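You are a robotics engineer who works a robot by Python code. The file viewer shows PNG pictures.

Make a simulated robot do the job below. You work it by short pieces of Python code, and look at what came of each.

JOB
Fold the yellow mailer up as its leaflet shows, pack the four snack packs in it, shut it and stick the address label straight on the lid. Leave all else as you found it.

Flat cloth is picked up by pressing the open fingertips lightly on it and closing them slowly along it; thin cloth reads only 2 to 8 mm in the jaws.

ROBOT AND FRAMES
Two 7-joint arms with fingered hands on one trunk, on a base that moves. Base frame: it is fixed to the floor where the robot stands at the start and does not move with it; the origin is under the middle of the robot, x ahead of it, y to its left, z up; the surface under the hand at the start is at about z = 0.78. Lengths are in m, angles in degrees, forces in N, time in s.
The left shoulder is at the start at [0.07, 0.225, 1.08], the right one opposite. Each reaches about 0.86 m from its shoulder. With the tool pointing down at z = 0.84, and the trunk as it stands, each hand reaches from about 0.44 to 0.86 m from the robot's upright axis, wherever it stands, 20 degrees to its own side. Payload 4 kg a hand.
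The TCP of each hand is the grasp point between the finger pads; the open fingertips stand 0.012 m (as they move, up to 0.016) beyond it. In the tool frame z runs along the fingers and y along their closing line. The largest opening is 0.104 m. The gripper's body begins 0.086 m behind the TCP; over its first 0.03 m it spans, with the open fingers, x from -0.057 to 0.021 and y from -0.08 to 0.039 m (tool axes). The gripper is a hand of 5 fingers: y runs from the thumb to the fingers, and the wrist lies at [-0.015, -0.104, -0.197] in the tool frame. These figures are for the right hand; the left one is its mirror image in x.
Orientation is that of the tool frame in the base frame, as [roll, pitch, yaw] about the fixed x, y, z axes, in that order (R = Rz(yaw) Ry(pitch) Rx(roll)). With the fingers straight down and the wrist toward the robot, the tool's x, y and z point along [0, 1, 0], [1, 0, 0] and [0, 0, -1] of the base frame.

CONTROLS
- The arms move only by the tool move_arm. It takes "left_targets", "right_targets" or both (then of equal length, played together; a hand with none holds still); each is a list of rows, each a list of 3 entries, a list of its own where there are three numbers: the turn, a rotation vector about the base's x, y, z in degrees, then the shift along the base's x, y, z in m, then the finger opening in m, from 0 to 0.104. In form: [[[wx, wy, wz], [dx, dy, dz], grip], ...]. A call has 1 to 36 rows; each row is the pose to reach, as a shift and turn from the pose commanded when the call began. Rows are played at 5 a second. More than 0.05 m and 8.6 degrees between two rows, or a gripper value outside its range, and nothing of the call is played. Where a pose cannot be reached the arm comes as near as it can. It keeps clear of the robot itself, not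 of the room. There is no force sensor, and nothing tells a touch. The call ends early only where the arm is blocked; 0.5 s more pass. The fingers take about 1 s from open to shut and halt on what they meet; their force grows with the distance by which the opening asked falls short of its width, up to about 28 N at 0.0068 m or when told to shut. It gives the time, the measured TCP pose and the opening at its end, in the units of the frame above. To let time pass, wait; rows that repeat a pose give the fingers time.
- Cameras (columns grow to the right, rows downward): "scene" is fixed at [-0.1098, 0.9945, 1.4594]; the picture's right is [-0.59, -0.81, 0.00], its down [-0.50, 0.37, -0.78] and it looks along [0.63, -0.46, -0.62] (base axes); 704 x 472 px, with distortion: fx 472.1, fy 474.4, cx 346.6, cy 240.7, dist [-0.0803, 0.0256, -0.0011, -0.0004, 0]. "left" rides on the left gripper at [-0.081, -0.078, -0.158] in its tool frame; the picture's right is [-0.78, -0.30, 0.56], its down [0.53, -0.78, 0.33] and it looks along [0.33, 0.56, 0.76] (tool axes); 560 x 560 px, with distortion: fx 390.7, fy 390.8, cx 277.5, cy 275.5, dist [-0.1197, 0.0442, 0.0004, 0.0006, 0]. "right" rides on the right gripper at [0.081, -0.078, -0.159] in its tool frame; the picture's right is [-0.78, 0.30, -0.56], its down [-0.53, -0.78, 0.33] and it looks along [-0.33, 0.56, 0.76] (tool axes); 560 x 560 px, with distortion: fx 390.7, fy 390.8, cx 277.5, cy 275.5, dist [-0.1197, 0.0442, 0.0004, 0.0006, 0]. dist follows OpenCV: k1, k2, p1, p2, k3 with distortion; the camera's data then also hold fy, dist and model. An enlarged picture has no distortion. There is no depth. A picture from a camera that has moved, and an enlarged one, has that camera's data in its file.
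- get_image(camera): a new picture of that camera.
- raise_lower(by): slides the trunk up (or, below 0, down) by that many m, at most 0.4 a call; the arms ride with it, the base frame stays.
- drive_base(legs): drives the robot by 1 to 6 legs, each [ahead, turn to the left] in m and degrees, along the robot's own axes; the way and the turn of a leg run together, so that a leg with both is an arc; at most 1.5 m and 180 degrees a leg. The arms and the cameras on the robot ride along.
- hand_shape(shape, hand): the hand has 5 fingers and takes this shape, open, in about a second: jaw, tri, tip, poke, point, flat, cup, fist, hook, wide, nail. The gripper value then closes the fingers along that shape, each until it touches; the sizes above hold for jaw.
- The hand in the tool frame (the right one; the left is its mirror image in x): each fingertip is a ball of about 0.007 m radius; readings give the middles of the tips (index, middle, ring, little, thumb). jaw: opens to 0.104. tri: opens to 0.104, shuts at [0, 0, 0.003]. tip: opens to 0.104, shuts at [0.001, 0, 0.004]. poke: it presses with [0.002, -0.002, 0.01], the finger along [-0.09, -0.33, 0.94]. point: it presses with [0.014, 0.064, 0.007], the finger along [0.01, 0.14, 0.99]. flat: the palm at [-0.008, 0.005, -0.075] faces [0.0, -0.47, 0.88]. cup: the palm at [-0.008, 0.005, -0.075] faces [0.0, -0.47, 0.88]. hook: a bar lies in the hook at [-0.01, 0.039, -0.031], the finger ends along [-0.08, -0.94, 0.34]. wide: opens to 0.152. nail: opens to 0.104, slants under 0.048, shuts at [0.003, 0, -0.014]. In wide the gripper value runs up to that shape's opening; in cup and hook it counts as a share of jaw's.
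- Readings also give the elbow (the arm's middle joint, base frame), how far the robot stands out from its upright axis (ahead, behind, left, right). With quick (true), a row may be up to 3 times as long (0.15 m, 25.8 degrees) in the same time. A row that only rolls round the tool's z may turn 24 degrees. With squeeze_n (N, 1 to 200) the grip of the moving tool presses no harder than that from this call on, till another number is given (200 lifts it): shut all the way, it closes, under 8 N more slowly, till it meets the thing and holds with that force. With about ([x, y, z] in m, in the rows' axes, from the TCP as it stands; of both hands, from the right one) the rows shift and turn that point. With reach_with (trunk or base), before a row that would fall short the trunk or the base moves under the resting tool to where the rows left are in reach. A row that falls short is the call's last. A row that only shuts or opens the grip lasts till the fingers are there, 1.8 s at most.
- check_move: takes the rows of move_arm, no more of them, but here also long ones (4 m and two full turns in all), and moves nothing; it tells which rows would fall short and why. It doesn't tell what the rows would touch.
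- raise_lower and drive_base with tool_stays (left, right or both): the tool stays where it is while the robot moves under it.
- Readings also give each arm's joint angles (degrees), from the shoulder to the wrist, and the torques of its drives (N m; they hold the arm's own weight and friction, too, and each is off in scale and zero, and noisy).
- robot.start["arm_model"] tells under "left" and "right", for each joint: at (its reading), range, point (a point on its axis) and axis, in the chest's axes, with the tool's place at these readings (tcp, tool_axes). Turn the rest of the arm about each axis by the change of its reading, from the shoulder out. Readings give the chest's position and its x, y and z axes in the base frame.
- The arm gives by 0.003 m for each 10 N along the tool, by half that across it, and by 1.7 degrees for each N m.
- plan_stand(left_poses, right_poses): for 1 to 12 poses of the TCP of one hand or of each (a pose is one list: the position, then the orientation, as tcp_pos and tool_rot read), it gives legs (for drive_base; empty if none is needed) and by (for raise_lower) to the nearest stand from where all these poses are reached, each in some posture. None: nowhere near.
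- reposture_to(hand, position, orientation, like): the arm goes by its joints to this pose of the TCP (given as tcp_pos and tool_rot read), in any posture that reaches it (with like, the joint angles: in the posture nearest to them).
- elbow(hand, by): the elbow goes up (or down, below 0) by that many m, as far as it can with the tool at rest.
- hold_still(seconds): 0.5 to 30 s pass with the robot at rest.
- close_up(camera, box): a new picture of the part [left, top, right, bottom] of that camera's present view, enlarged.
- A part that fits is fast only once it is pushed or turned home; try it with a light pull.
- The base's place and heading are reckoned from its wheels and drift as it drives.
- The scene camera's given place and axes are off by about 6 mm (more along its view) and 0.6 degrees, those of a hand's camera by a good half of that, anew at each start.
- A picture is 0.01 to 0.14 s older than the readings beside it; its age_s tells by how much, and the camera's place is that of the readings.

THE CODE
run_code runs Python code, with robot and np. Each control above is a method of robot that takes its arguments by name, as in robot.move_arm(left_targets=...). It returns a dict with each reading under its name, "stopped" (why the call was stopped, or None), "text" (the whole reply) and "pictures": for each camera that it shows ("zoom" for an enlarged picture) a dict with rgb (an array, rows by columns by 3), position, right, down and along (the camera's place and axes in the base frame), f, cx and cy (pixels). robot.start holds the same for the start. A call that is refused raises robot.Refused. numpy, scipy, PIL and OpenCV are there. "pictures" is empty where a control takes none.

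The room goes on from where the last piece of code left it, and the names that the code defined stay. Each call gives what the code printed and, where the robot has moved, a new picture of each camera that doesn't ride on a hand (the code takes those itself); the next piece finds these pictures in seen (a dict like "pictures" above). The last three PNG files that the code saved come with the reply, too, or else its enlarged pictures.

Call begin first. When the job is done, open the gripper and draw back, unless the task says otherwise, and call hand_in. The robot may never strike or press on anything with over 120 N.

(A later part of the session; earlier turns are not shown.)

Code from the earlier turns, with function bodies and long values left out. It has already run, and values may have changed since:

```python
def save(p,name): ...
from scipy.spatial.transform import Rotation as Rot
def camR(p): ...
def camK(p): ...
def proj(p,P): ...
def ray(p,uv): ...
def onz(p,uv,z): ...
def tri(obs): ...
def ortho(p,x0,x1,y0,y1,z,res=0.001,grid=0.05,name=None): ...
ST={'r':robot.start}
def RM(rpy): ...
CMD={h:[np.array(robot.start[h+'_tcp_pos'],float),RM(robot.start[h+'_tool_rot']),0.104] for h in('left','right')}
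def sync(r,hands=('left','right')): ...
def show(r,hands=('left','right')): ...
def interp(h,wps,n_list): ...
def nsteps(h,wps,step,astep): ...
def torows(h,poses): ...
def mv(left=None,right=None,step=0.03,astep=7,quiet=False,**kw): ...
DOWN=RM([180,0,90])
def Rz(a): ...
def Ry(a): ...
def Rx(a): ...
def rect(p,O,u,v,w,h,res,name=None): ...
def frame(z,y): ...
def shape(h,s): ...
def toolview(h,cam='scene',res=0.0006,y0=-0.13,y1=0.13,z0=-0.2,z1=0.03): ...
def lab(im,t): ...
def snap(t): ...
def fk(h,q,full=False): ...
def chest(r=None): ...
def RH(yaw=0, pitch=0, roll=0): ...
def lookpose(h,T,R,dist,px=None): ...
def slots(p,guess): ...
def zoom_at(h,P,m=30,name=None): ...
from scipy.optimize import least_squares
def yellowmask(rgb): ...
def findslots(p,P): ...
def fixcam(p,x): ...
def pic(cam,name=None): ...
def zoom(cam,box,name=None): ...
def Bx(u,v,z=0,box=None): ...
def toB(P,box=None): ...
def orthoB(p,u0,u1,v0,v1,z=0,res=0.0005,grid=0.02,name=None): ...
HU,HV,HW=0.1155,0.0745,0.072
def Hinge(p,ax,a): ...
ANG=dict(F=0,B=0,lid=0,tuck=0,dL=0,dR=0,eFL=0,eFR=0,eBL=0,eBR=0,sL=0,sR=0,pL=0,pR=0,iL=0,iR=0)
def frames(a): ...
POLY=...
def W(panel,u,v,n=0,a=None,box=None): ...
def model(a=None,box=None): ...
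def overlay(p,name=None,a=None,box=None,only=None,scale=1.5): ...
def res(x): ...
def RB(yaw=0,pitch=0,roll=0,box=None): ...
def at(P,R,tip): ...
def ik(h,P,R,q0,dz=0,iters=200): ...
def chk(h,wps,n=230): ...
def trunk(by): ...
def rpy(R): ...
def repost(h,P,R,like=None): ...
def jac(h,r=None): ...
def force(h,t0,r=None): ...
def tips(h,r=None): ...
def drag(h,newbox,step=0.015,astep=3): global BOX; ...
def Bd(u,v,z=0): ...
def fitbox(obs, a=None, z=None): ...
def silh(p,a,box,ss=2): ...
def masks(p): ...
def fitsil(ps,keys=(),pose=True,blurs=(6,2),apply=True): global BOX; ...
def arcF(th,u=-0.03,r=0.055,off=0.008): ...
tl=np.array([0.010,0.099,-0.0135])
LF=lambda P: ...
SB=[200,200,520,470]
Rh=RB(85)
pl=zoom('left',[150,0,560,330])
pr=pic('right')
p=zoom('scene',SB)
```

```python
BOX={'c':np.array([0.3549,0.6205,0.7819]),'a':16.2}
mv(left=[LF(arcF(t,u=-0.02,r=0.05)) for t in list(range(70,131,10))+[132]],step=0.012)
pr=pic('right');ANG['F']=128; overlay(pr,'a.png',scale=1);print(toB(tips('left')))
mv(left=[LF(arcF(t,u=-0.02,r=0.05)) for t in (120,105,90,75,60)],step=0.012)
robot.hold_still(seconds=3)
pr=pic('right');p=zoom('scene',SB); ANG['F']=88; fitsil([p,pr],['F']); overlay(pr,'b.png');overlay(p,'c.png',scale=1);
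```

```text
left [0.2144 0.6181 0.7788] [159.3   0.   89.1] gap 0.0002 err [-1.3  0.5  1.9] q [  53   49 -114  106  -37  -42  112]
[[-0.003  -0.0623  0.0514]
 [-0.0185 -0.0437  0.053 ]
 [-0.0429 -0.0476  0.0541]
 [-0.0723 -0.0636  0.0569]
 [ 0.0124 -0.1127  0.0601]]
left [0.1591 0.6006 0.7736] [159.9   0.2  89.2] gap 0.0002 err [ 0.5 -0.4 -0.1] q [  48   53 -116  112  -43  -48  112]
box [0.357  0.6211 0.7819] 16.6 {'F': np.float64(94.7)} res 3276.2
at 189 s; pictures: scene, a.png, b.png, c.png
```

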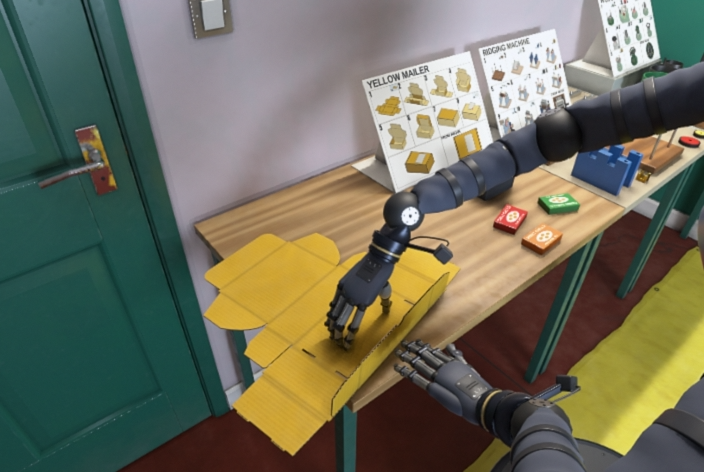

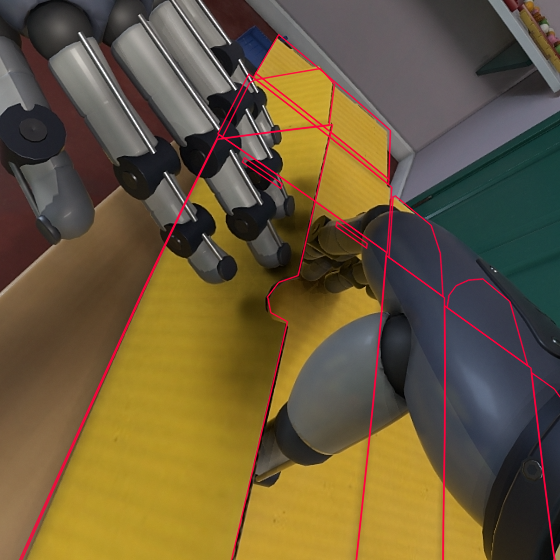

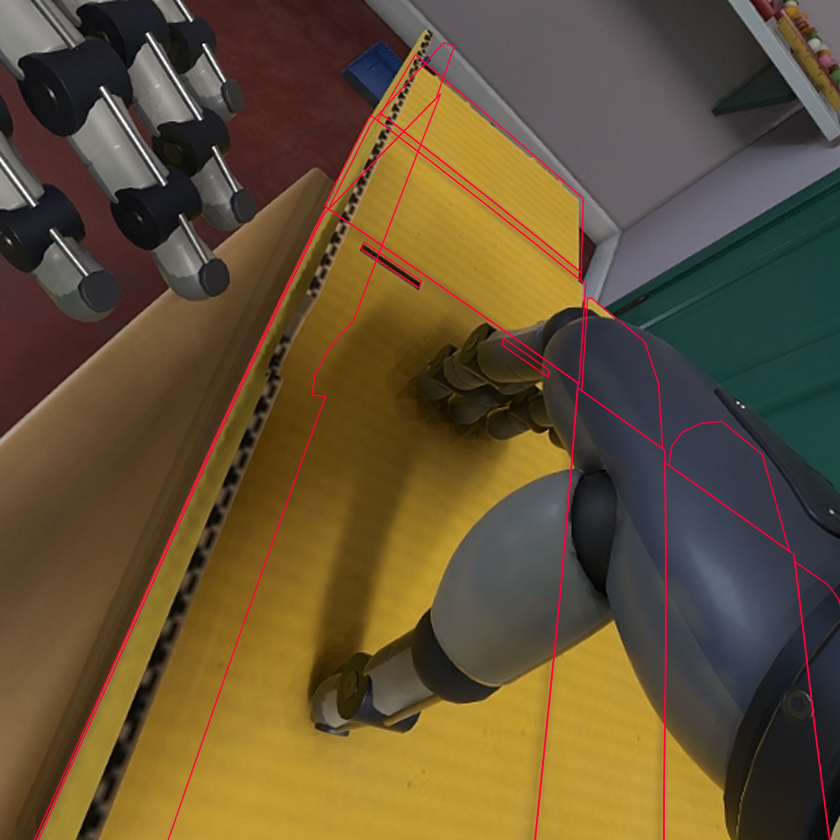

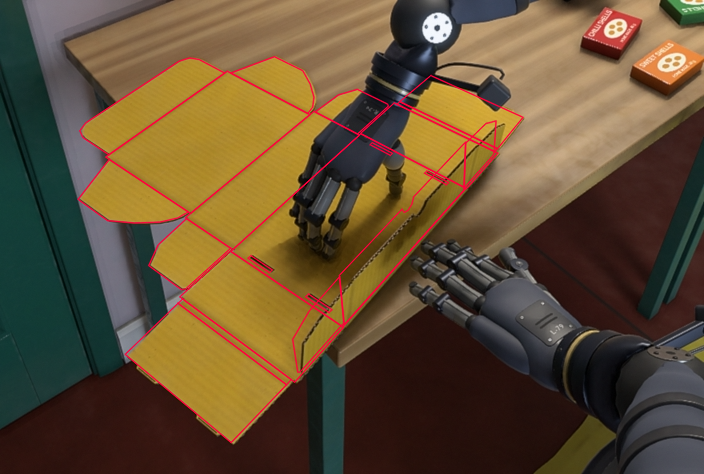

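```python
BOX={'c':np.array([0.3553,0.6208,0.7819]),'a':16.3}
def edgefit(keys,obs,pose=False,apply=True):
    # obs: (picture,panel,(u0,v0),(u1,v1) or None,pixel)
    global BOX
    def un(x): 
        b={'c':np.array([x[-3]/1000,x[-2]/1000,BOX['c'][2]]),'a':x[-1]} if pose else BOX
        return dict(ANG,**dict(zip(keys,x))),b
    def f(x):
        a,b=un(x);o=[]
        for p,pan,A,B_,px in obs:
            pa=proj(p,W(pan,*A,a=a,box=b))
            if B_ is None: o+=list(pa-px)
            else:
                d=proj(p,W(pan,*B_,a=a,box=b))-pa;d/=np.linalg.norm(d);e=np.array(px)-pa;o.append(d[0]*e[1]-d[1]*e[0])
        return np.array(o)
    x0=[ANG[k] for k in keys]+([BOX['c'][0]*1000,BOX['c'][1]*1000,BOX['a']] if pose else [])
    s=least_squares(f,np.array(x0,float));a,b=un(s.x);print({k:round(a[k],1) for k in keys},b['c'],round(b['a'],2),np.round(s.fun,1))
    if apply: ANG.update(a);BOX=b
ANG['F']=88
edgefit(['F'],[(pr,'F',(-.1,-.1465),(0,-.1465),(320/1.5,295/1.5)),(pr,'F',(0,-.1465),(.06,-.1465),(200/1.5,590/1.5)),(p,'F',(-.1,-.1465),(0,-.1465),(390,241))])
overlay(pr,'b.png',scale=1);
```

```text
{'F': np.float64(89.1)} [0.3553 0.6208 0.7819] 16.3 [ 0.9 -2.   5.8]
at 189 s; pictures: b.png
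```

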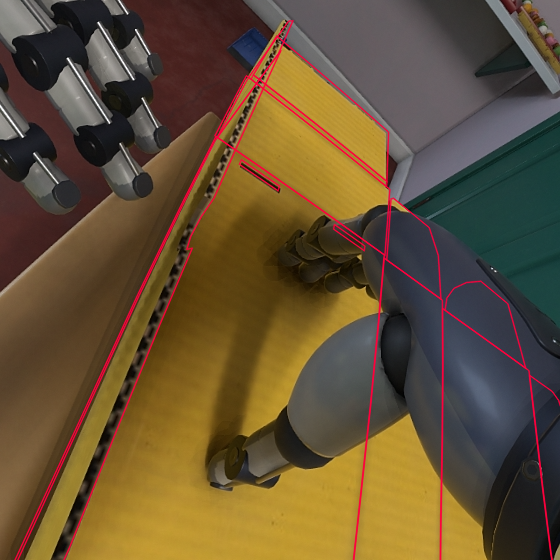

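```python
ANG['F']=88
mv(left=[LF(Bx(-0.03,-0.15,0.06)),LF(Bx(-0.12,-0.17,0.16)),(np.array([0.08,0.80,0.95]),RH(-25,10))])
mv(right=(CMD['right'][0]+[0,0,0.11],None),step=0.02)
Rg=RB(0)
mv(right=(Bx(0.035,-0.076,0.115),Rg))
shape('right','tri'); mv(right=(None,None,0.04),quiet=True)
pr=pic('right');p=zoom('scene',SB); fitsil([p,pr]); overlay(pr,'a.png',scale=1)
mv(right=(Bx(0.035,-0.0765,0.052),RB(0)),step=0.015)
print(toB(tips('right')))
overlay(pic('right'),'b.png',scale=1);
```

```text
left [0.0797 0.8025 0.9481] [169.8  -0.1  91.5] gap 0.0002 err [-0.3  2.5 -1.9] q [ 35  98 -71 123  49 -11  30]
right [0.3456 0.6146 0.8995] [-180.     0.  -168.3] gap 0.0938 err [-2.5 -0.7  2.1] q [ 68  12 -86  69  84 -47 -24]
right [0.2904 0.5654 0.8976] [179.9  -0.1 106.2] gap 0.0938 err [-1.8 -0.5  0.7] q [ 58   6 -86  94  21 -96  94]
box [0.3549 0.6199 0.7819] 16.72 {} res 3016.2
right [0.2886 0.5646 0.8337] [179.9   0.  106.5] gap 0.0401 err [-3.1  0.3 -0.2] q [ 53   6 -90  88  16 -88  96]
[[ 0.026  -0.0537  0.0479]
 [ 0.0433 -0.0528  0.048 ]
 [ 0.0591 -0.0861  0.1074]
 [ 0.0696 -0.0877  0.1141]
 [ 0.0332 -0.1069  0.0488]]
at 203 s; pictures: scene, a.png, b.png
```

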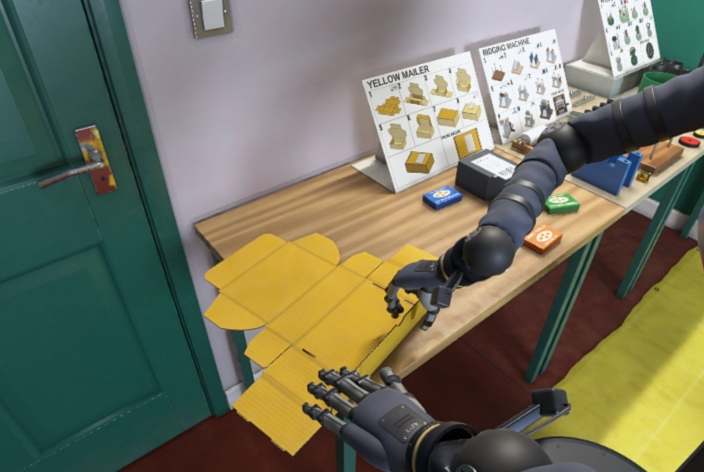

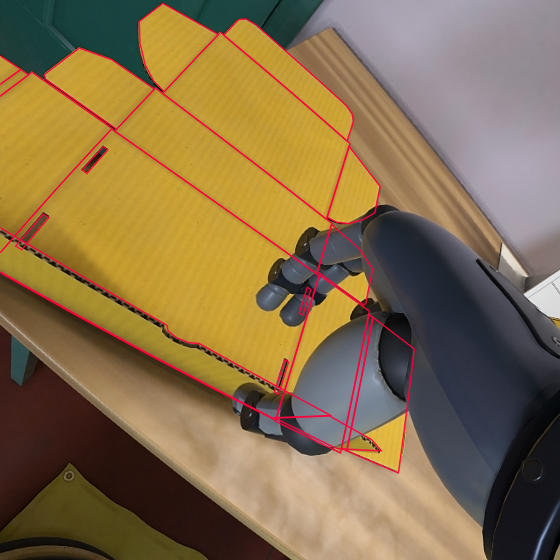

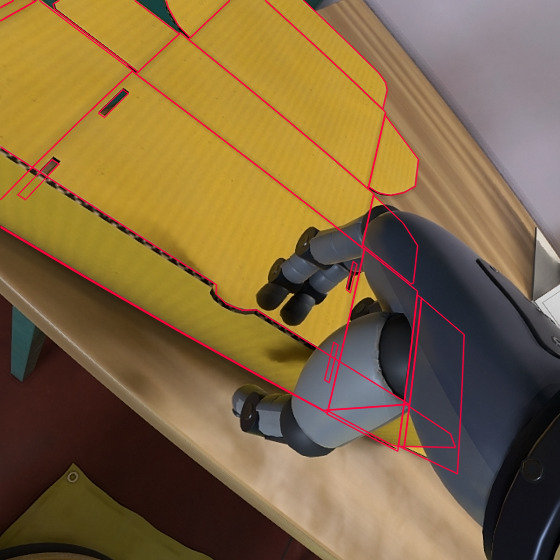

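```python
CMD['right'][0]=CMD['right'][0]+[-0.0015,0,0]
def drag(h,newbox,step=0.012,astep=3,n=8):
    global BOX
    P,R,g=CMD[h]; loc=toB(P); da=newbox['a']-BOX['a']; w=[]
    for t in np.linspace(0,1,n+1)[1:]:
        b={'c':BOX['c']*(1-t)+newbox['c']*t,'a':BOX['a']+da*t}; w.append((Bx(*loc,box=b),Rz(da*t)*R))
    r=mv(**{h:w},step=step,astep=astep); BOX=newbox; return r
mv(right=(Bx(0.035,-0.0755,0.053),RB(0)),quiet=True)
mv(right=(None,None,0.0),squeeze_n=25)
drag('right',{'c':np.array([0.385,0.59,0.7819]),'a':52.0})
p=zoom('scene',[150,190,500,470]); fitsil([p],blurs=(12,6,2)); overlay(p,'a.png',scale=1); overlay(pic('right'),'b.png',scale=1);
```

```text
right [0.293  0.5646 0.8353] [179.8  -0.1 106.5] gap 0.0 err [ 0.4 -0.   0.4] q [ 53   6 -90  87  16 -88  96]
right [0.3665 0.5081 0.835 ] [179.7   0.1 141.8] gap 0.0 err [ 0.4 -0.9  0.1] q [ 62  27 -96  94  29 -52  62]
box [0.3903 0.5835 0.7819] 46.72 {} res 101.2
at 210 s; pictures: scene, a.png, b.png
```

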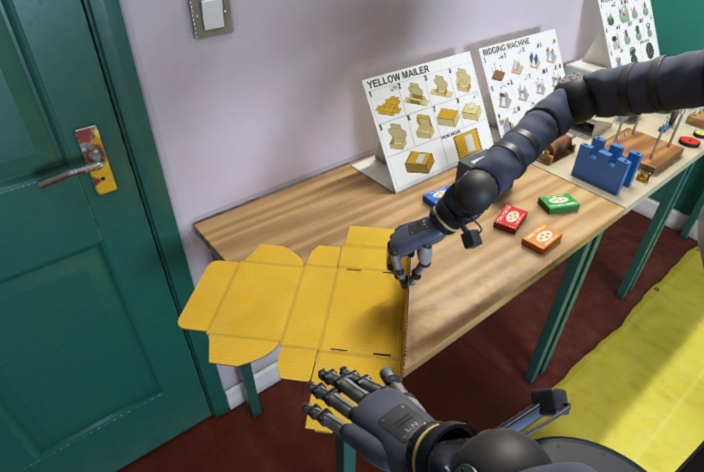

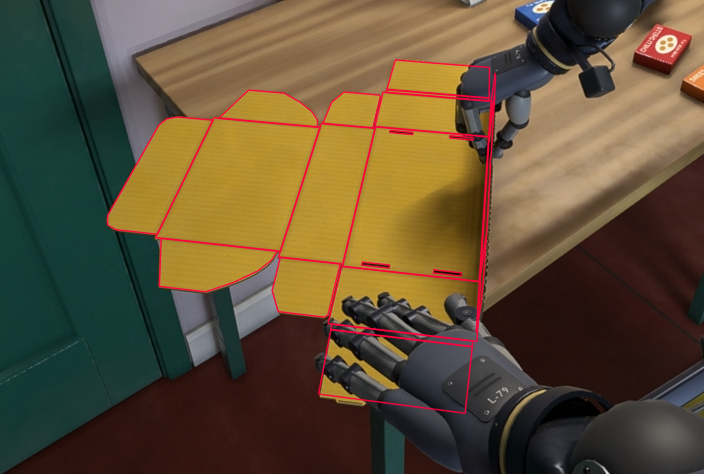

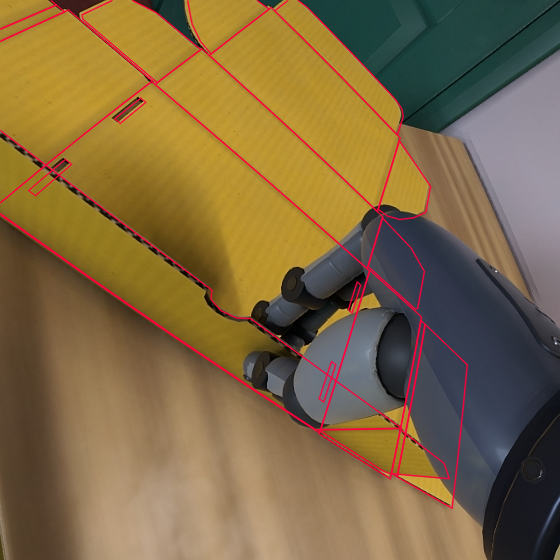

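```python
drag('right',{'c':np.array([0.362,0.585,0.7819]),'a':82.0})
p=zoom('scene',[100,190,500,470]); fitsil([p],blurs=(12,6,2)); overlay(p,'a.png',scale=1)
def _chain(name,pts,rs,n=4):
    o=[]
    for i in range(len(pts)-1):
        for t in np.linspace(0,1,n,endpoint=False): o.append((name+str(i),np.array(pts[i])*(1-t)+np.array(pts[i+1])*t,rs[i]*(1-t)+rs[i+1]*t))
    o.append((name+'T',np.array(pts[-1],float),rs[-1])); return o
def handmodel(shape,gap=0.104):
    # left hand; tool frame
    o=_chain('wrist',[(0.015,-0.104,-0.197),(0.015,-0.085,-0.172),(0.015,-0.062,-0.141)],[0.045,0.04,0.036],2)
    o+=[('cam',np.array([-0.085,-0.085,-0.168]),0.03)]+_chain('bracket',[(-0.08,-0.085,-0.168),(0,-0.085,-0.172)],[0.01,0.01])
    for x in(-0.008,0.016,0.042): o+=_chain('palm',[(0.5*x+0.008,-0.05,-0.122),(x,-0.012,-0.105),(x,0.02,-0.088)],[0.022,0.018,0.014],3)
    fr=[0.01,0.009,0.008,0.007];X0=[-0.011,0.008,0.027,0.046]
    t=min(gap,0.104)/0.104; g=gap/2+0.007
    def pinchf(x0,x1,dz=0): return [(x0,0.027,-0.085+dz*0.4),((x0+x1)/2,0.03+0.028*t,-0.036-0.008*t+dz*0.7),(x1,0.018+0.044*t,-0.013-0.005*t+dz),(x1,g,0.004+dz)]
    def curled(x0,dz): return [(x0,0.025,-0.085+dz*0.4),(x0,0.027,-0.031+dz),(x0,0.0,-0.031+dz),(x0-0.002,-0.006,-0.048+dz)]
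    th=[(-0.003,-0.028-0.004*t,-0.088),(-0.002,-0.029-0.014*t,-0.05),(0,-0.014-0.039*t,-0.018),(0,-g,0.003)]
    if shape=='jaw': F=[pinchf(X0[0],-0.006),pinchf(X0[1],0.011),pinchf(X0[2],0.028,-0.004),pinchf(X0[3],0.043,-0.02)]
    elif shape=='tri': F=[pinchf(X0[0],-0.0095),pinchf(X0[1],0.0095),curled(X0[2],-0.006),curled(X0[3],-0.014)]
    elif shape=='tip': F=[pinchf(X0[0],0),curled(X0[1],0),curled(X0[2],-0.006),curled(X0[3],-0.014)]
    elif shape=='wide':
        F=[[(x0,0.027,-0.085),(x1,0.071+dy,-0.06+dz*0.6),(x1,0.082+dy,-0.035+dz),(x1,0.081+dy,-0.012+dz)] for x0,x1,dy,dz in zip(X0,(-0.006,0.011,0.029,0.047),(0,0,-0.006,-0.012),(0,0,0,-0.017))]
        th=[(-0.003,-0.032,-0.088),(-0.002,-0.048,-0.055),(0,-0.066,-0.027),(0,-0.0815,-0.0126)]
    elif shape=='flat':
        F=[[(x0,0.025,-0.088),tuple(np.array([x0,0.025,-0.088])*0.5+np.array(T)*0.5+[0,0.004,-0.004]),tuple(np.array([x0,0.025,-0.088])*0.22+np.array(T)*0.78+[0,0.003,-0.003]),T] for x0,T in zip(X0,[(-0.0115,0.094,-0.021),(0.01,0.099,-0.0135),(0.033,0.093,-0.02),(0.054,0.0705,-0.03)])]
        th=[(-0.012,-0.032,-0.09),(-0.035,0.005,-0.066),(-0.04,0.031,-0.052),(-0.044,0.054,-0.045)]
    elif shape=='point':
        F=[[(X0[0],0.027,-0.085),(-0.012,0.044,-0.04),(-0.013,0.054,-0.018),(-0.0133,0.063,0.001)],curled(X0[1],-0.002),curled(X0[2],-0.008),curled(X0[3],-0.016)]
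        th=[(-0.008,-0.03,-0.088),(-0.015,-0.015,-0.052),(-0.017,0.01,-0.035),(-0.0175,0.033,-0.027)]
    elif shape=='poke':
        F=[[(X0[0],0.027,-0.085),(-0.005,0.025,-0.036),(-0.003,0.015,-0.015),(-0.001,0.008,0.005)],curled(X0[1],0),curled(X0[2],-0.006),curled(X0[3],-0.014)]
        th=[(-0.012,-0.032,-0.09),(-0.03,0.0,-0.06),(-0.035,0.022,-0.043),(-0.037,0.041,-0.032)]
    for n,f in zip(('index','middle','ring','little'),F): o+=_chain(n,f,fr)
    o+=_chain('thumb',th,[0.015,0.012,0.009,0.0078])
    return [a for a,_,_ in o],np.array([b for _,b,_ in o]),np.array([c for _,_,c in o])
def spheres(h,shape,gap,P,R):
    n,X,r=handmodel(shape,gap); X=X*([1,1,1] if h=='left' else [-1,1,1]); return n,np.array(P)+R.apply(X),r
def polydist(poly,xy):
    poly=np.array(poly);a=poly;b=np.roll(poly,-1,0);d=b-a
    t=np.clip(((xy[:,None]-a)*d).sum(-1)/(d*d).sum(-1),0,1);D=np.linalg.norm(xy[:,None]-a-t[...,None]*d,axis=-1).min(1)
    c=((a[:,1]>xy[:,1,None])!=(b[:,1]>xy[:,1,None]))&(xy[:,0,None]<d[:,0]*(xy[:,1,None]-a[:,1])/(d[:,1]+1e-12)+a[:,0])
    return np.where(c.sum(1)%2==1,0,D)
TAB=np.array([[0.2337,0.7272],[0.8652,0.7619],[0.905,-0.14],[0.2705,-0.15]])
def clear(h,shape,gap,P,R,a=None,lim=0.006,box=None,ret=False):
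    n,X,r=spheres(h,shape,gap,P,R);L=toB(X,box);T=frames(dict(ANG,**(a or {})));out=[]
    for k,poly in POLY.items():
        Y=(np.c_[L,np.ones(len(L))]@np.linalg.inv(T[k]).T)[:,:3]
        d=np.hypot(polydist(poly,Y[:,:2]),Y[:,2]+0.001)-0.001-r
        for part in set(s[:-1] if s!='cam' else s for s in n):
            ii=[i for i,s in enumerate(n) if s.startswith(part)];i=ii[int(np.argmin(d[ii]))]
            if d[i]<lim: out.append((round(d[i]*1000,1),n[i],k))
    dz=np.maximum(X[:,2]-0.78,0.70-X[:,2]).clip(0);d=np.hypot(polydist(TAB,X[:,:2]),dz)-r;i=np.argmin(d)
    if d[i]<lim: out.append((round(d[i]*1000,1),n[i],'table'))
    out=sorted(out)
    return out if ret else ' '.join('%s-%s:%.0f'%(b,c,a_) for a_,b,c in out[:8])
def hh(A,B_):
    n1,X1,r1=spheres('left',*A);n2,X2,r2=spheres('right',*B_);D=np.linalg.norm(X1[:,None]-X2,axis=-1)-r1[:,None]-r2
    i,j=np.unravel_index(D.argmin(),D.shape);return '%s/%s %.0f'%(n1[i],n2[j],D[i,j]*1000)
def arcB(th,u=-0.05,r=0.055,off=0.009):
    t=np.radians(th); return Bx(u,HV+r*np.cos(t)+off*np.sin(t),-0.001+r*np.sin(t)-off*np.cos(t))
ql=np.array(ST['r']['left_joint angles'])
for yaw,pit,rol in((-112,50,0),(-120,50,0),(-112,50,25),(-120,45,25)):
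    R=Rz(BOX['a']+yaw)*Rx(rol)*Ry(-pit)*DOWN;print(yaw,pit,rol)
    for th in(0,30,60,95):
        P=at(arcB(th,r=0.115),R,tl); q,e=ik('left',P,R,ql,dz=-0.1);print('  ',th,np.round(q),round(e,1),clear('left','flat',0,P,R,{'B':th}))
```

```text
right [0.3855 0.5116 0.834 ] [179.7   0.2 176.9] gap 0.0 err [ 0.2  1.5 -0.9] q [  75   26 -111   81   80  -24   -1]
box [0.3627 0.5863 0.7819] 80.5 {} res 366.8
-112 50 0
   0 [ 45.  25. -94.   7.  24.  81.  47.] 7.2 index2-lid:-3 index1-dL:-3 middle2-lid:-2 ring1-lid:-2 middle1-dL:-1 ring0-dL:0 little1-lid:3 little0-dL:4
   30 [ 48.  44. -89.  44.  19.  64.  45.] 0.0 index2-lid:-8 index1-dL:-3 thumbT-dL:-3 middleT-lid:1 thumbT-B:5 thumbT-eBL:5
   60 [ 48.  54. -86.  68.  20.  50.  42.] 0.0 index2-lid:-9 thumb2-dL:-7 index1-dL:-3 middleT-lid:1 thumb2-eBL:4
   95 [ 44.  59. -83.  86.  24.  38.  35.] 0.0 index2-lid:-8 thumb1-eBL:-3 index1-dL:-2 middleT-lid:1 thumb1-dL:2
-120 50 0
   0 [ 47.  26. -96.   7.  20.  82.  48.] 24.8 index2-lid:-3 index1-dL:-3 middle2-lid:-2 ring1-lid:-2 middle0-dL:0 ring0-dL:1 little1-lid:3 little0-dL:5
   30 [ 51.  32. -95.  19.  18.  83.  51.] 0.1 indexT-lid:-7 index1-dL:1 middleT-lid:1 thumbT-dL:2
   60 [ 53.  49. -91.  56.  14.  62.  49.] 0.0 index2-lid:-8 thumbT-dL:-7 middleT-lid:1 index1-dL:3
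   95 [ 51.  56. -89.  77.  15.  48.  44.] 0.0 index2-lid:-8 thumb2-dL:-6 middleT-lid:1 index1-dL:4 thumb1-eBL:5
-112 50 25
   0 [ 46.  25. -93.   7.  23.  78.  23.] 12.2 little0-dL:-10 ring1-lid:-10 palmT-dL:-8 ring0-dL:-8 little2-lid:-8 middle2-lid:-2 middle1-dL:-0
   30 [ 48.  42. -86.  39.  17.  66.  22.] 0.0 indexT-lid:0 middleT-lid:1 ringT-lid:4 index1-dL:6
   60 [ 48.  53. -82.  65.  17.  51.  21.] 0.0 indexT-lid:-8 middleT-lid:1 thumbT-B:1 thumbT-dL:2 thumbT-eBL:2 index1-dL:2 thumbT-lid:6
   95 [ 43.  58. -79.  84.  20.  38.  14.] 0.0 thumb2-eBL:-9 index2-lid:-8 index1-dL:-1 thumb2-dL:-1 middleT-lid:1 thumb2-B:3
-120 45 25
   0 [ 49.  26. -96.   7.  18.  79.  26.] 17.3 palmT-dL:-13 ring0-dL:-11 ringT-lid:-7 littleT-lid:-6 middle1-lid:-6 middle0-dL:-5 little0-dL:-4 index1-dL:2
   30 [ 54.  39. -92.  31.  13.  71.  28.] 0.0 indexT-lid:1 middleT-lid:1 ringT-lid:3 index1-dL:5
   60 [ 54.  52. -88.  60.  10.  55.  28.] 0.0 indexT-lid:-7 middleT-lid:1 index1-dL:5 thumbT-dL:6
   95 [ 52.  58. -86.  81.  11.  41.  25.] 0.0 index2-lid:-8 thumb2-dL:-8 middleT-lid:1 thumb2-eBL:1 index1-dL:3 thumb2-B:5
at 213 s; pictures: scene, a.png
```

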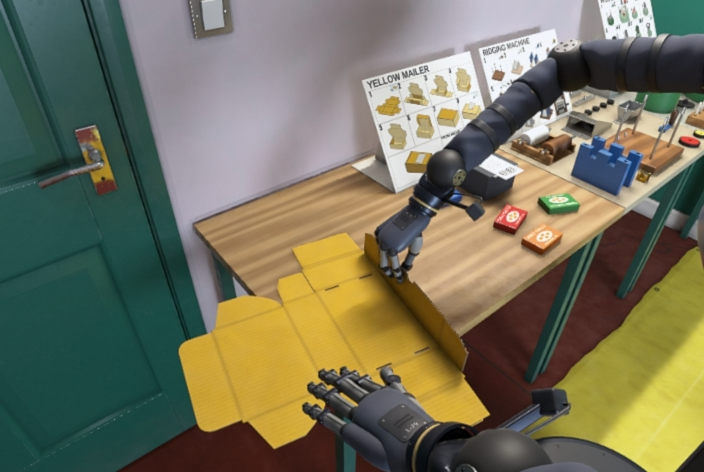

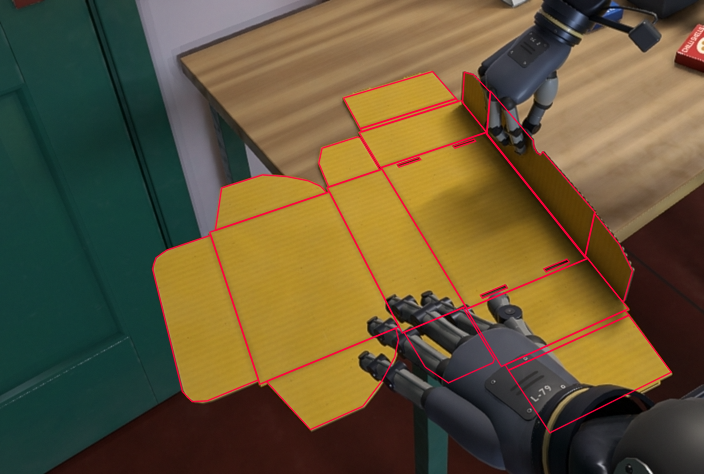

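```python
mv(right=(None,None,0.04),quiet=True)
mv(right=(CMD['right'][0]+[0,0,0.055],None),quiet=True)
shape('right','jaw')
def RlidL(th,tilt=25,yaw=0):
    t=np.radians(th); nin=Bd(0,-np.sin(t),np.cos(t)); e=Bd(0,np.cos(t),np.sin(t)); U=Bd(1,0,0)*np.cos(np.radians(yaw))+e*np.sin(np.radians(yaw)); k=np.radians(tilt)
    return frame(U*np.cos(k)+nin*np.sin(k),-nin)
tj=np.array([0.003,0.058,0.004])
q=np.array([70,60,-119,75,2,28,-114.])
for th in(-8,0,30,60,80,100):
    R=RlidL(min(max(th,0),80),25,0);P=at(arcB(th,u=-0.098,r=0.128,off=0.009),R,tj); q,e=ik('left',P,R,q,dz=-0.05);print('  ',th,np.round(q),round(e,1),clear('left','jaw',0.104,P,R,{'B':max(th,0),'lid':max(th,0)/7}),'|',hh(('jaw',0.104,P,R),('jaw',0.07,Bx(0.0,0,0.011),RB(0))))
    if th==0:q0=q.copy()
print(clear('right','jaw',0.07,Bx(0.0,0,0.011),RB(0),{'B':90,'lid':13}))
print(ST['r']['left_joint angles'],ST['r']['chest position'])
```

```text
-8 [  31.   53.  -77.   70.   43.   33. -163.] 0.0  | littleT/indexT 153
   0 [  32.   55.  -76.   74.   43.   31. -163.] 0.0 indexT-lid:2 middleT-lid:2 ringT-lid:4 indexT-dL:4 middleT-dL:4 ringT-dL:4 | littleT/index2 150
   30 [   2.   50.  -30.   92.    3.   11. -170.] 0.0 middleT-lid:5 ringT-lid:6 | ringT/index1 137
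   60 [  -9.   40.  -17.  106.  -37.    3. -170.] 0.0  | ringT/index1 115
   80 [ -15.   29.  -11.  110.  -66.    5. -170.] 0.0  | thumbT/cam 75
   100 [ -17.   30.  -18.  115.  -69.   -3. -170.] 0.0 littleT-dL:-0 ringT-lid:2 ringT-dL:3 littleT-lid:6 | thumbT/cam 45
indexT-base:0 middleT-base:0 thumbT-base:0 indexT-table:2 ringT-base:4
[34.8, 98.1, -70.5, 123.3, 49.2, -11.1, 29.5] [-0.1231, 0.2912, 1.2705]
at 217 s; pictures: scene
```

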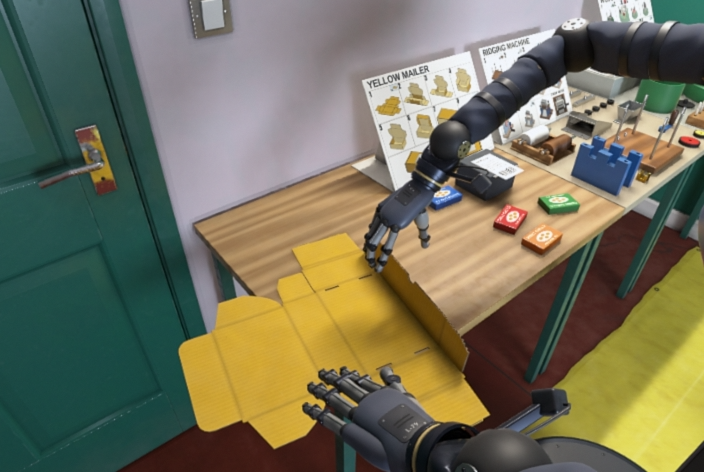

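```python
mv(right=[(Bx(-0.02,-0.02,0.11),RB(0),0.07),(Bx(-0.02,0.0,0.09),RB(0),0.07),(Bx(-0.02,0.0,0.022),RB(0),0.07)])
shape('left','jaw')
R=RlidL(0,25);Ppre=at(Bx(-0.215,0.21,-0.03),R,tj)
q,e=ik('left',Ppre+[0,0,0.17],R,np.array([80,70,-110,90,20,30,-130.]));print(q,e)
repost('left',Ppre+[0,0,0.17],R,like=q)
trunk(-0.0)
chk('left',[(Ppre,R)]+[(at(arcB(th,u=-0.098,r=0.128),RlidL(min(max(th,0),75)),tj),RlidL(min(max(th,0),75))) for th in(-8,0,30,60,90)])
```

```text
right [0.3416 0.5906 0.8045] [179.8   0.  170.7] gap 0.0698 err [-1.4  1.   0.6] q [  70   12 -111   72   60  -26   26]
[  58.6328   81.6289 -111.5493   98.2072   57.1693   39.5374 -170.    ] 0.00924607876872913
left [0.1584 0.8362 0.9735] [-65.   -0.1 -99.3] gap 0.0969 err [ 0.3 -0.3  0.7] q [  53   82 -105   98   56   39 -170]
chest [-0.1231, 0.2911, 1.2695]
left every row is in reach
at 226 s; pictures: scene
```

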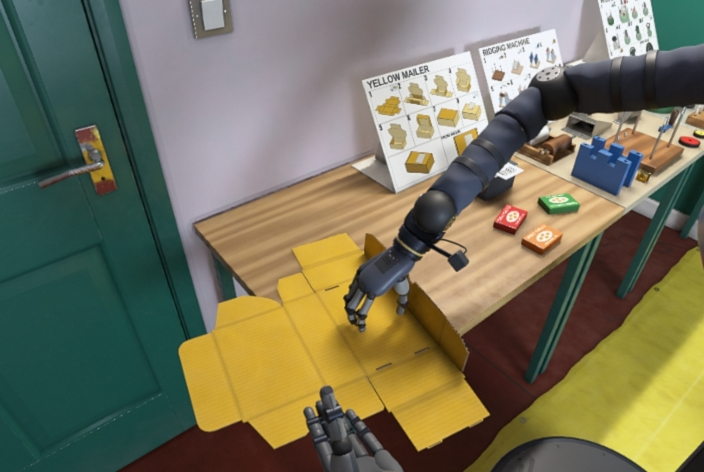

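```python
mv(right=(Bx(-0.02,0.0,0.007),RB(0),0.07),step=0.005)
mv(left=(Ppre,R))
def LB(th,u=-0.098,r=0.128,cap=75):
    R=RlidL(min(max(th,0),cap)); return (at(arcB(th,u=u,r=r),R,tj),R)
mv(left=[(at(Bx(-0.098,0.205,-0.028),R,tj),R)],step=0.02)
SB=[130,130,530,440]
zoom('left',[100,100,560,560],'b.png')
mv(left=[LB(t) for t in range(0,46,5)],step=0.015)
p=zoom('scene',SB); ANG.update(B=42,lid=8); overlay(p,'a.png',scale=1);print(toB(tips('right')),ST['r']['left_elbow'])
```

```text
right [0.3425 0.5894 0.7947] [179.6   0.  170.7] gap 0.0696 err [-0.5 -0.2  5.8] q [  69   11 -111   70   60  -25   25]
left [0.1578 0.8356 0.8026] [-65.    0.  -99.3] gap 0.0969 err [-0.3 -0.9 -0.2] q [  35   55 -104   61   59   57 -169]
left [0.2712 0.8126 0.8036] [-65.    0.  -99.3] gap 0.0969 err [-1.5  0.4 -1.2] q [  42   44 -103   54   60   48 -167]
left [0.2617 0.7426 0.9012] [-65.4  45.  -99.4] gap 0.095 err [ 0.7 -0.1 -1.9] q [  -4   38  -20   90  -20   12 -174]
[[-0.0279  0.044   0.0088]
 [-0.0122  0.0436  0.0089]
 [ 0.0047  0.0451  0.013 ]
 [ 0.0191  0.0456  0.0257]
 [-0.0219 -0.041   0.0098]] [-0.2482, 0.7011, 1.0014]
at 237 s; pictures: scene, b.png, a.png
```

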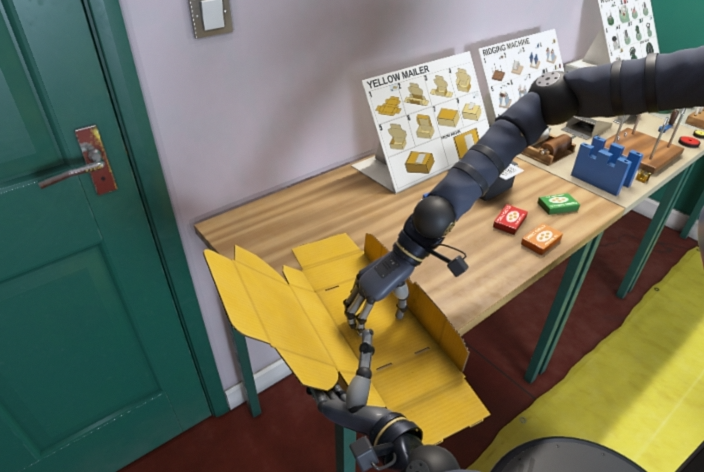

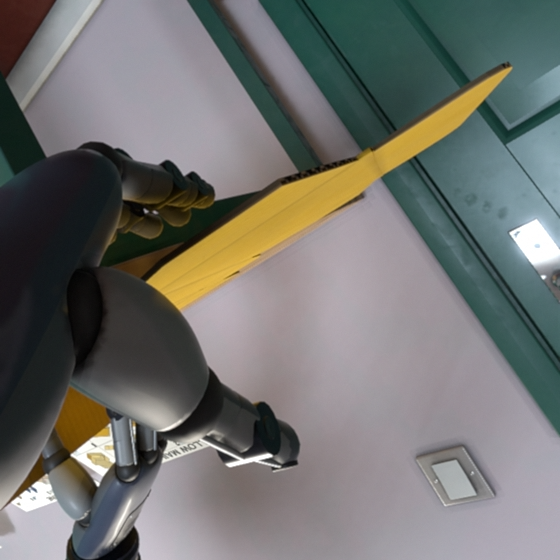

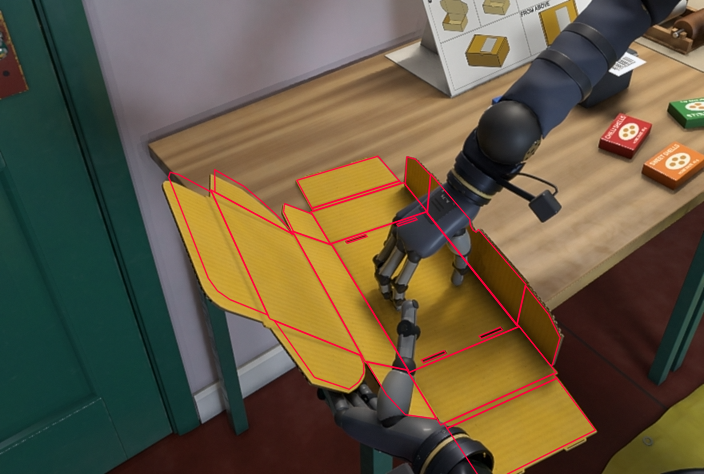

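```python
mv(left=[LB(t) for t in range(50,101,5)],step=0.015)
p=zoom('scene',SB); ANG.update(B=93,lid=8); fitsil([p],['B','lid']); overlay(p,'a.png',scale=1)
mv(left=[LB(t) for t in range(95,49,-5)],step=0.02)
p=zoom('scene',SB); ANG.update(B=62,lid=0); fitsil([p],['B','lid']); overlay(p,'b.png',scale=1);
```

```text
left [0.2388 0.622  0.9241] [-65.1  75.5 -99.3] gap 0.0951 err [-1.6  2.3 -0.5] q [ -20   10   -4  106  -77   18 -171]
box [0.3628 0.5825 0.7819] 82.53 {'B': np.float64(92.5), 'lid': np.float64(8.7)} res 1144.1
left [0.2546 0.7248 0.907 ] [-65.   49.9 -97.6] gap 0.0963 err [ 0.4  0.4 -1.2] q [ -11   23   -4   94  -68   20 -144]
box [0.3625 0.5875 0.7819] 83.46 {'B': np.float64(62.8), 'lid': np.float64(-1.8)} res 1713.3
at 245 s; pictures: scene, a.png, b.png
```

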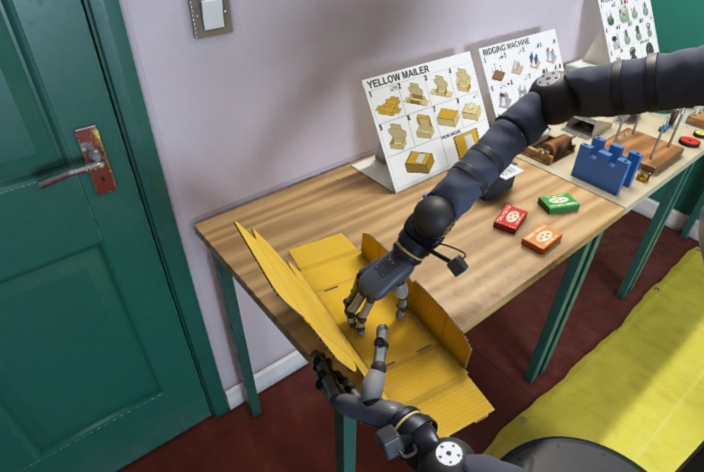

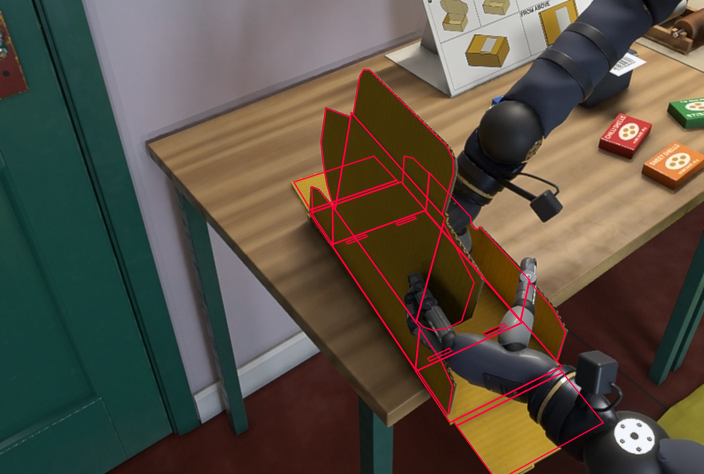

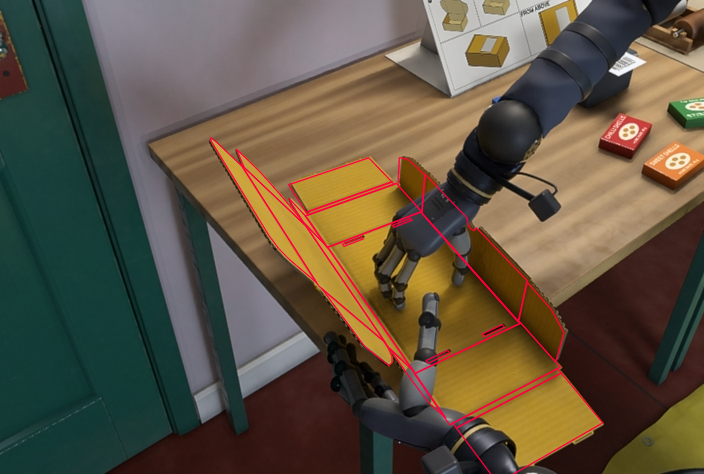

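```python
for sh,gap,pit,v in(('jaw',0.0,10,-0.015),('jaw',0.0,15,-0.01),('jaw',0.0,15,-0.02),('jaw',0.02,5,-0.025),('poke',0,25,-0.01),('poke',0,30,0.0),('poke',0,25,-0.02)):
    print(sh,gap,pit,v,clear('right',sh,gap,Bx(-0.03,v,0.012),RB(0,pit),{'B':127,'lid':0},lim=0.004))
q=np.array([50,54,-86,68,20,50,42.])
for yaw,pit in((-135,20),(-150,20),(-150,10)):
    R=RB(yaw,pit);print(yaw,pit)
    for th in(55,90,130):
        P=at(arcB(th,u=-0.04,r=0.052),R,tl); q,e=ik('left',P,R,q,dz=-0.08);print('  ',th,np.round(q),round(e,1),clear('left','flat',0,P,R,{'B':max(th,63)}))
```

```text
jaw 0.0 10 -0.015 ring0-lid:-10 index0-lid:-10 middle0-lid:-10 little0-lid:-9 palmT-lid:-9 thumbT-base:0 thumbT-table:2 indexT-base:2
jaw 0.0 15 -0.01 little0-lid:-11 ring0-lid:-8 index0-lid:-8 middle0-lid:-8 palmT-lid:-6 thumbT-base:-0 thumbT-table:1 indexT-base:3
jaw 0.0 15 -0.02 little0-lid:-3 thumb0-F:-3 ring0-lid:-0 thumbT-base:-0 index0-lid:0 middle0-lid:0 thumbT-table:1 palmT-lid:2
jaw 0.02 5 -0.025 little0-lid:-11 ring0-lid:-8 index0-lid:-7 middle0-lid:-7 palmT-lid:-7 thumbT-base:-0 thumbT-table:2 thumb0-F:2
poke 0 25 -0.01 thumb0-F:-7 indexT-base:4
poke 0 30 0.0 thumb0-F:-11 thumbT-lid:-1 thumbT-B:4 index0-lid:4
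poke 0 25 -0.02 thumb0-F:-10 indexT-base:4
-135 20
   55 [  72.   46. -113.   59.   -8.   53.   66.] 0.0 indexT-B:-3 thumbT-eBL:0 thumbT-B:1 index2-lid:2
   90 [  75.   49. -114.   69.  -10.   46.   69.] 0.0 indexT-B:-7 thumbT-eBL:-1 thumbT-B:-0 middleT-B:1 index2-lid:1 thumbT-dL:5
   130 [  75.   49. -114.   76.  -10.   39.   69.] 0.0 indexT-B:-4 middleT-B:1 indexT-lid:2
-150 20
   55 [  68.   28. -113.   24.  -10.   82.   59.] 0.0 indexT-B:2
   90 [  73.   36. -114.   44.  -11.   70.   63.] 0.0 indexT-B:-4 middleT-B:1
   130 [  74.   38. -115.   55.  -12.   62.   64.] 0.0 indexT-B:1 middleT-B:1
-150 10
   55 [  78.   35. -119.   43.  -17.   68.   67.] 0.0 indexT-B:0 index2-lid:4
   90 [  82.   39. -120.   55.  -19.   61.   71.] 0.0 indexT-B:-5 middleT-B:1 index2-lid:3
   130 [  83.   40. -122.   64.  -20.   54.   74.] 0.0 middleT-B:1 indexT-B:1
at 245 s; pictures: none, as the robot has not moved
```

```python
def pathclear(h,shape_,wps,a=None,lim=0.004,step=0.012,gap=None):
    wps=[tuple(x)+(None,)*(3-len(x)) for x in wps]
    ps=interp(h,wps,nsteps(h,wps,step,5));best={}
    for i,(P,R,g) in enumerate(ps):
        for d,part,pan in clear(h,shape_,g if gap is None else gap,P,R,a,lim=lim,ret=True):
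            k=(part[:-1],pan)
            if k not in best or d<best[k][0]: best[k]=(d,part,i)
    print(h,'path',len(ps),' '.join('%s-%s:%.0f@%d'%(v[1],k[1],v[0],v[2]) for k,v in sorted(best.items(),key=lambda kv:kv[1][0])[:10]) or 'clear')
P,R,g=CMD['left']; w=[(P+Bd(-0.06,0,0),R),(P+Bd(-0.13,0.04,0.03),R)]
pathclear('left','jaw',w); mv(left=w)
R1=RB(-105,15);P1=at(Bx(-0.27,0.18,0.17),R1,tl)
q,e=ik('left',P1,R1,np.array([60,80,-100,110,10,30,50.]));print(q,e,P1,CMD['left'][0])
```

```text
left path 13 clear
left [0.1321 0.777  0.9362] [-65.1  50.  -97.7] gap 0.0963 err [ 2.5 -2.  -2. ] q [ -28   27   16  102  -58   32 -146]
[ 50.8993  98.2168 -92.9686 106.075  -12.9831  28.6709  71.1827] 0.005003179933381516 [0.0254 0.8216 0.9132] [0.1296 0.779  0.9382]
at 249 s; pictures: scene
```

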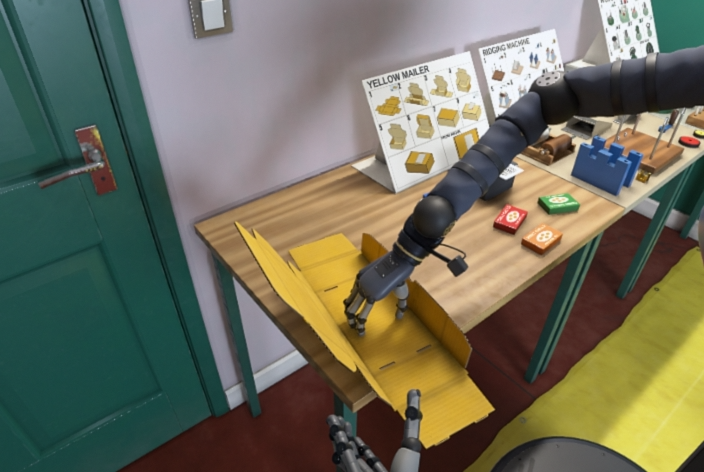

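```python
def jpath(h,shape_,q1,gap=0.104,lim=0.03):
    q0=np.array(ST['r'][h+'_joint angles']);c,A=chest();worst=[]
    for t in np.linspace(0,1,15):
        P,R=fk(h,q0*(1-t)+q1*t);P=c+A@P;R=Rot.from_matrix(A@R);worst+=[x+(round(t,2),) for x in clear(h,shape_,gap,P,R,lim=lim,ret=True)[:1]]
    print(h,'joint path',sorted(worst)[:3] or 'clear')
mv(left=([0.07,0.86,0.97],None))
P1=P1+[-0.02,0.04,0.04]
q,e=ik('left',P1,R1,q);jpath('left','jaw',q)
repost('left',P1,R1,like=q)
shape('left','flat')
mv(right=(CMD['right'][0]+[0,0,0.02],None),quiet=True)
mv(right=(None,None,0.0),quiet=True,squeeze_n=25)
mv(right=(Bx(-0.03,-0.016,0.03),RB(0,15)))
p=zoom('scene',SB); fitsil([p],['B','lid']); overlay(p,'a.png',scale=1);overlay(pic('right'),'b.png',scale=1);
```

```text
left [0.073  0.8595 0.9681] [-65.2  50.1 -97.9] gap 0.0963 err [ 3.  -0.5 -1.9] q [ -30   34   28   95  -50   44 -146]
left joint path [(np.float64(2.1), 'index1', 'dL', np.float64(0.36)), (np.float64(5.1), 'index2', 'dL', np.float64(0.29)), (np.float64(9.6), 'ring2', 'dL', np.float64(0.21))]
left [0.0037 0.8625 0.9528] [165.1   0.1  68.4] gap 0.0963 err [-1.7  0.9 -0.4] q [ 44 103 -82 102 -13  38  74]
right [0.3286 0.5761 0.8138] [165.1   0.3 173.8] gap 0.0 err [-2.2  1.1  1.9] q [  60   23 -100   82   34  -17   34]
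box [0.3625 0.5866 0.7819] 83.55 {'B': np.float64(62.5), 'lid': np.float64(-1.7)} res 1616.9
at 263 s; pictures: scene, a.png, b.png
```

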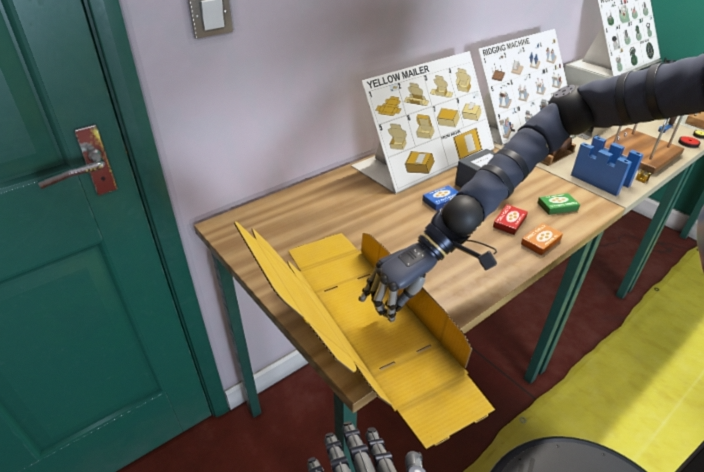

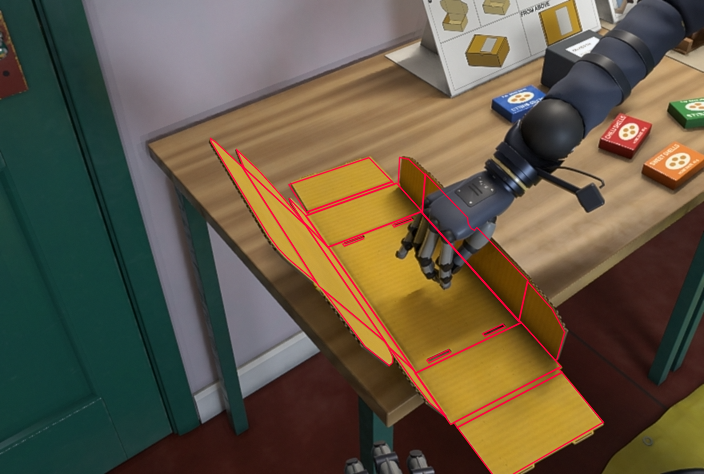

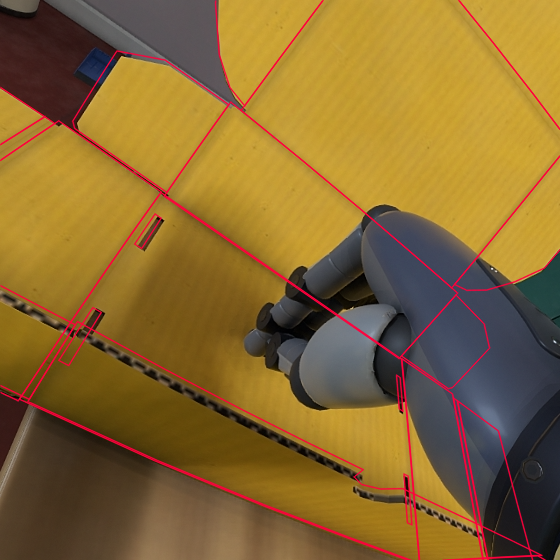

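```python
def trunk_stay(by):
    r=robot.raise_lower(by=by,tool_stays='both'); ST['r']=r; show(r); print(r['chest position'])
    if r.get('stopped'): print(r['text'][:300]); sync(r)
trunk_stay(-0.08)
print(ST['r']['right_fingertips'])
R2=RB(-150,10)
LW=lambda th,u=-0.035,r=0.052:(at(arcB(th,u=u,r=r,off=0.011),R2,tl),R2)
w=[(at(Bx(-0.2,0.21,0.05),RB(-125,12),tl),RB(-125,12)),(at(Bx(-0.1,0.17,0.04),RB(-142,10),tl),RB(-142,10)),(at(Bx(-0.04,0.135,0.035),R2,tl),R2),LW(55)]
pathclear('left','flat',w);chk('left',w+[LW(90),LW(130)]);
```

```text
left [0.0057 0.8626 0.9535] [165.2   0.   68.4] gap 0.0001 err [0.3 1.  0.3] q [ 47 110 -74 106 -20  44  88]
right [0.3286 0.576  0.8141] [165.2   0.3 173.7] gap 0.0 err [-2.2  1.   2.2] q [  68   26 -100   93   40  -24   35]
[-0.1229, 0.2922, 1.1904]
[[0.0056, 0.0, 0.0033], [-0.0117, 0.0035, 0.0031], [-0.027, 0.0031, 0.0011], [-0.0431, 0.0417, -0.0119], [-0.0021, 0.0037, -0.0016]]
left path 35 indexT-B:2@34
left every row is in reach
at 265 s; pictures: scene
```

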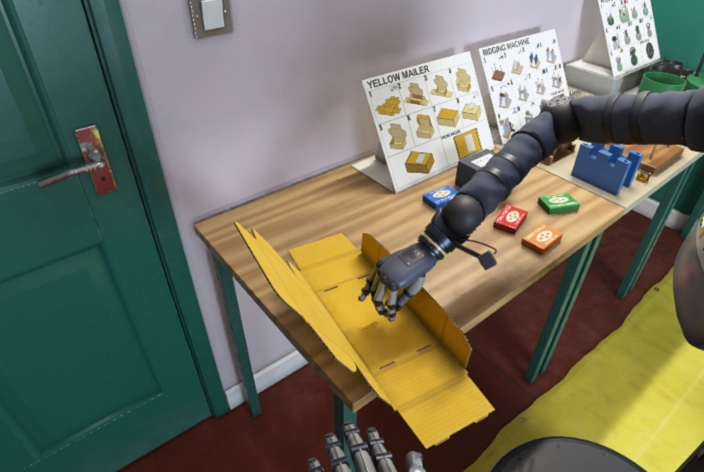

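```python
mv(right=(None,None,0.03),quiet=True);mv(right=(None,None,0.006),quiet=True);print(ST['r']['right_fingertips'])
mv(right=(Bx(-0.03,-0.014,0.016),RB(0,12)),step=0.005)
mv(right=(Bx(-0.03,-0.014,0.0055),RB(0,12)),step=0.004);print(toB(tips('right')))
mv(left=w)
mv(left=[LW(t) for t in range(65,116,10)],step=0.012)
p=zoom('scene',SB); ANG.update(B=112,lid=0); fitsil([p],['B','lid']); overlay(p,'a.png',scale=1);overlay(pic('right'),'b.png',scale=1);print(toB(tips('left')))
```

```text
[[0.0063, 0.0099, 0.0041], [-0.0108, 0.0096, 0.0033], [-0.029, 0.0107, 0.0011], [-0.0416, 0.0128, -0.0122], [-0.0004, -0.0106, 0.003]]
right [0.3305 0.5784 0.7988] [168.   -0.1 173.7] gap 0.0051 err [-0.6  2.3  0.9] q [  70   24 -102   90   44  -25   34]
right [0.3293 0.5758 0.7964] [167.8   0.1 173.7] gap 0.0068 err [-1.8 -0.3  9. ] q [  69   24 -102   90   44  -24   34]
[[-0.0381 -0.0039  0.0126]
 [-0.021  -0.0044  0.0133]
 [-0.0028 -0.0037  0.0157]
 [ 0.0098 -0.0044  0.0292]
 [-0.0307 -0.024   0.0098]]
left [0.2925 0.7859 0.7853] [170.1   0.   23.6] gap 0.0001 err [-0.8 -0.5 -1.4] q [ 62  35 -76  39 -54  77  77]
left [0.2858 0.737  0.8025] [169.7   0.2  23.9] gap 0.0962 err [-1.8  1.1  0.3] q [ 61  42 -76  60 -56  68  89]
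box [0.3623 0.5849 0.7819] 82.93 {'B': np.float64(113.3), 'lid': np.float64(0.2)} res 1077.6
[[-0.0576  0.0586  0.0651]
 [-0.0329  0.0604  0.059 ]
 [-0.0202  0.0796  0.0603]
 [-0.013   0.1124  0.0688]
 [-0.1048  0.081   0.0773]]
at 276 s; pictures: scene, a.png, b.png
```

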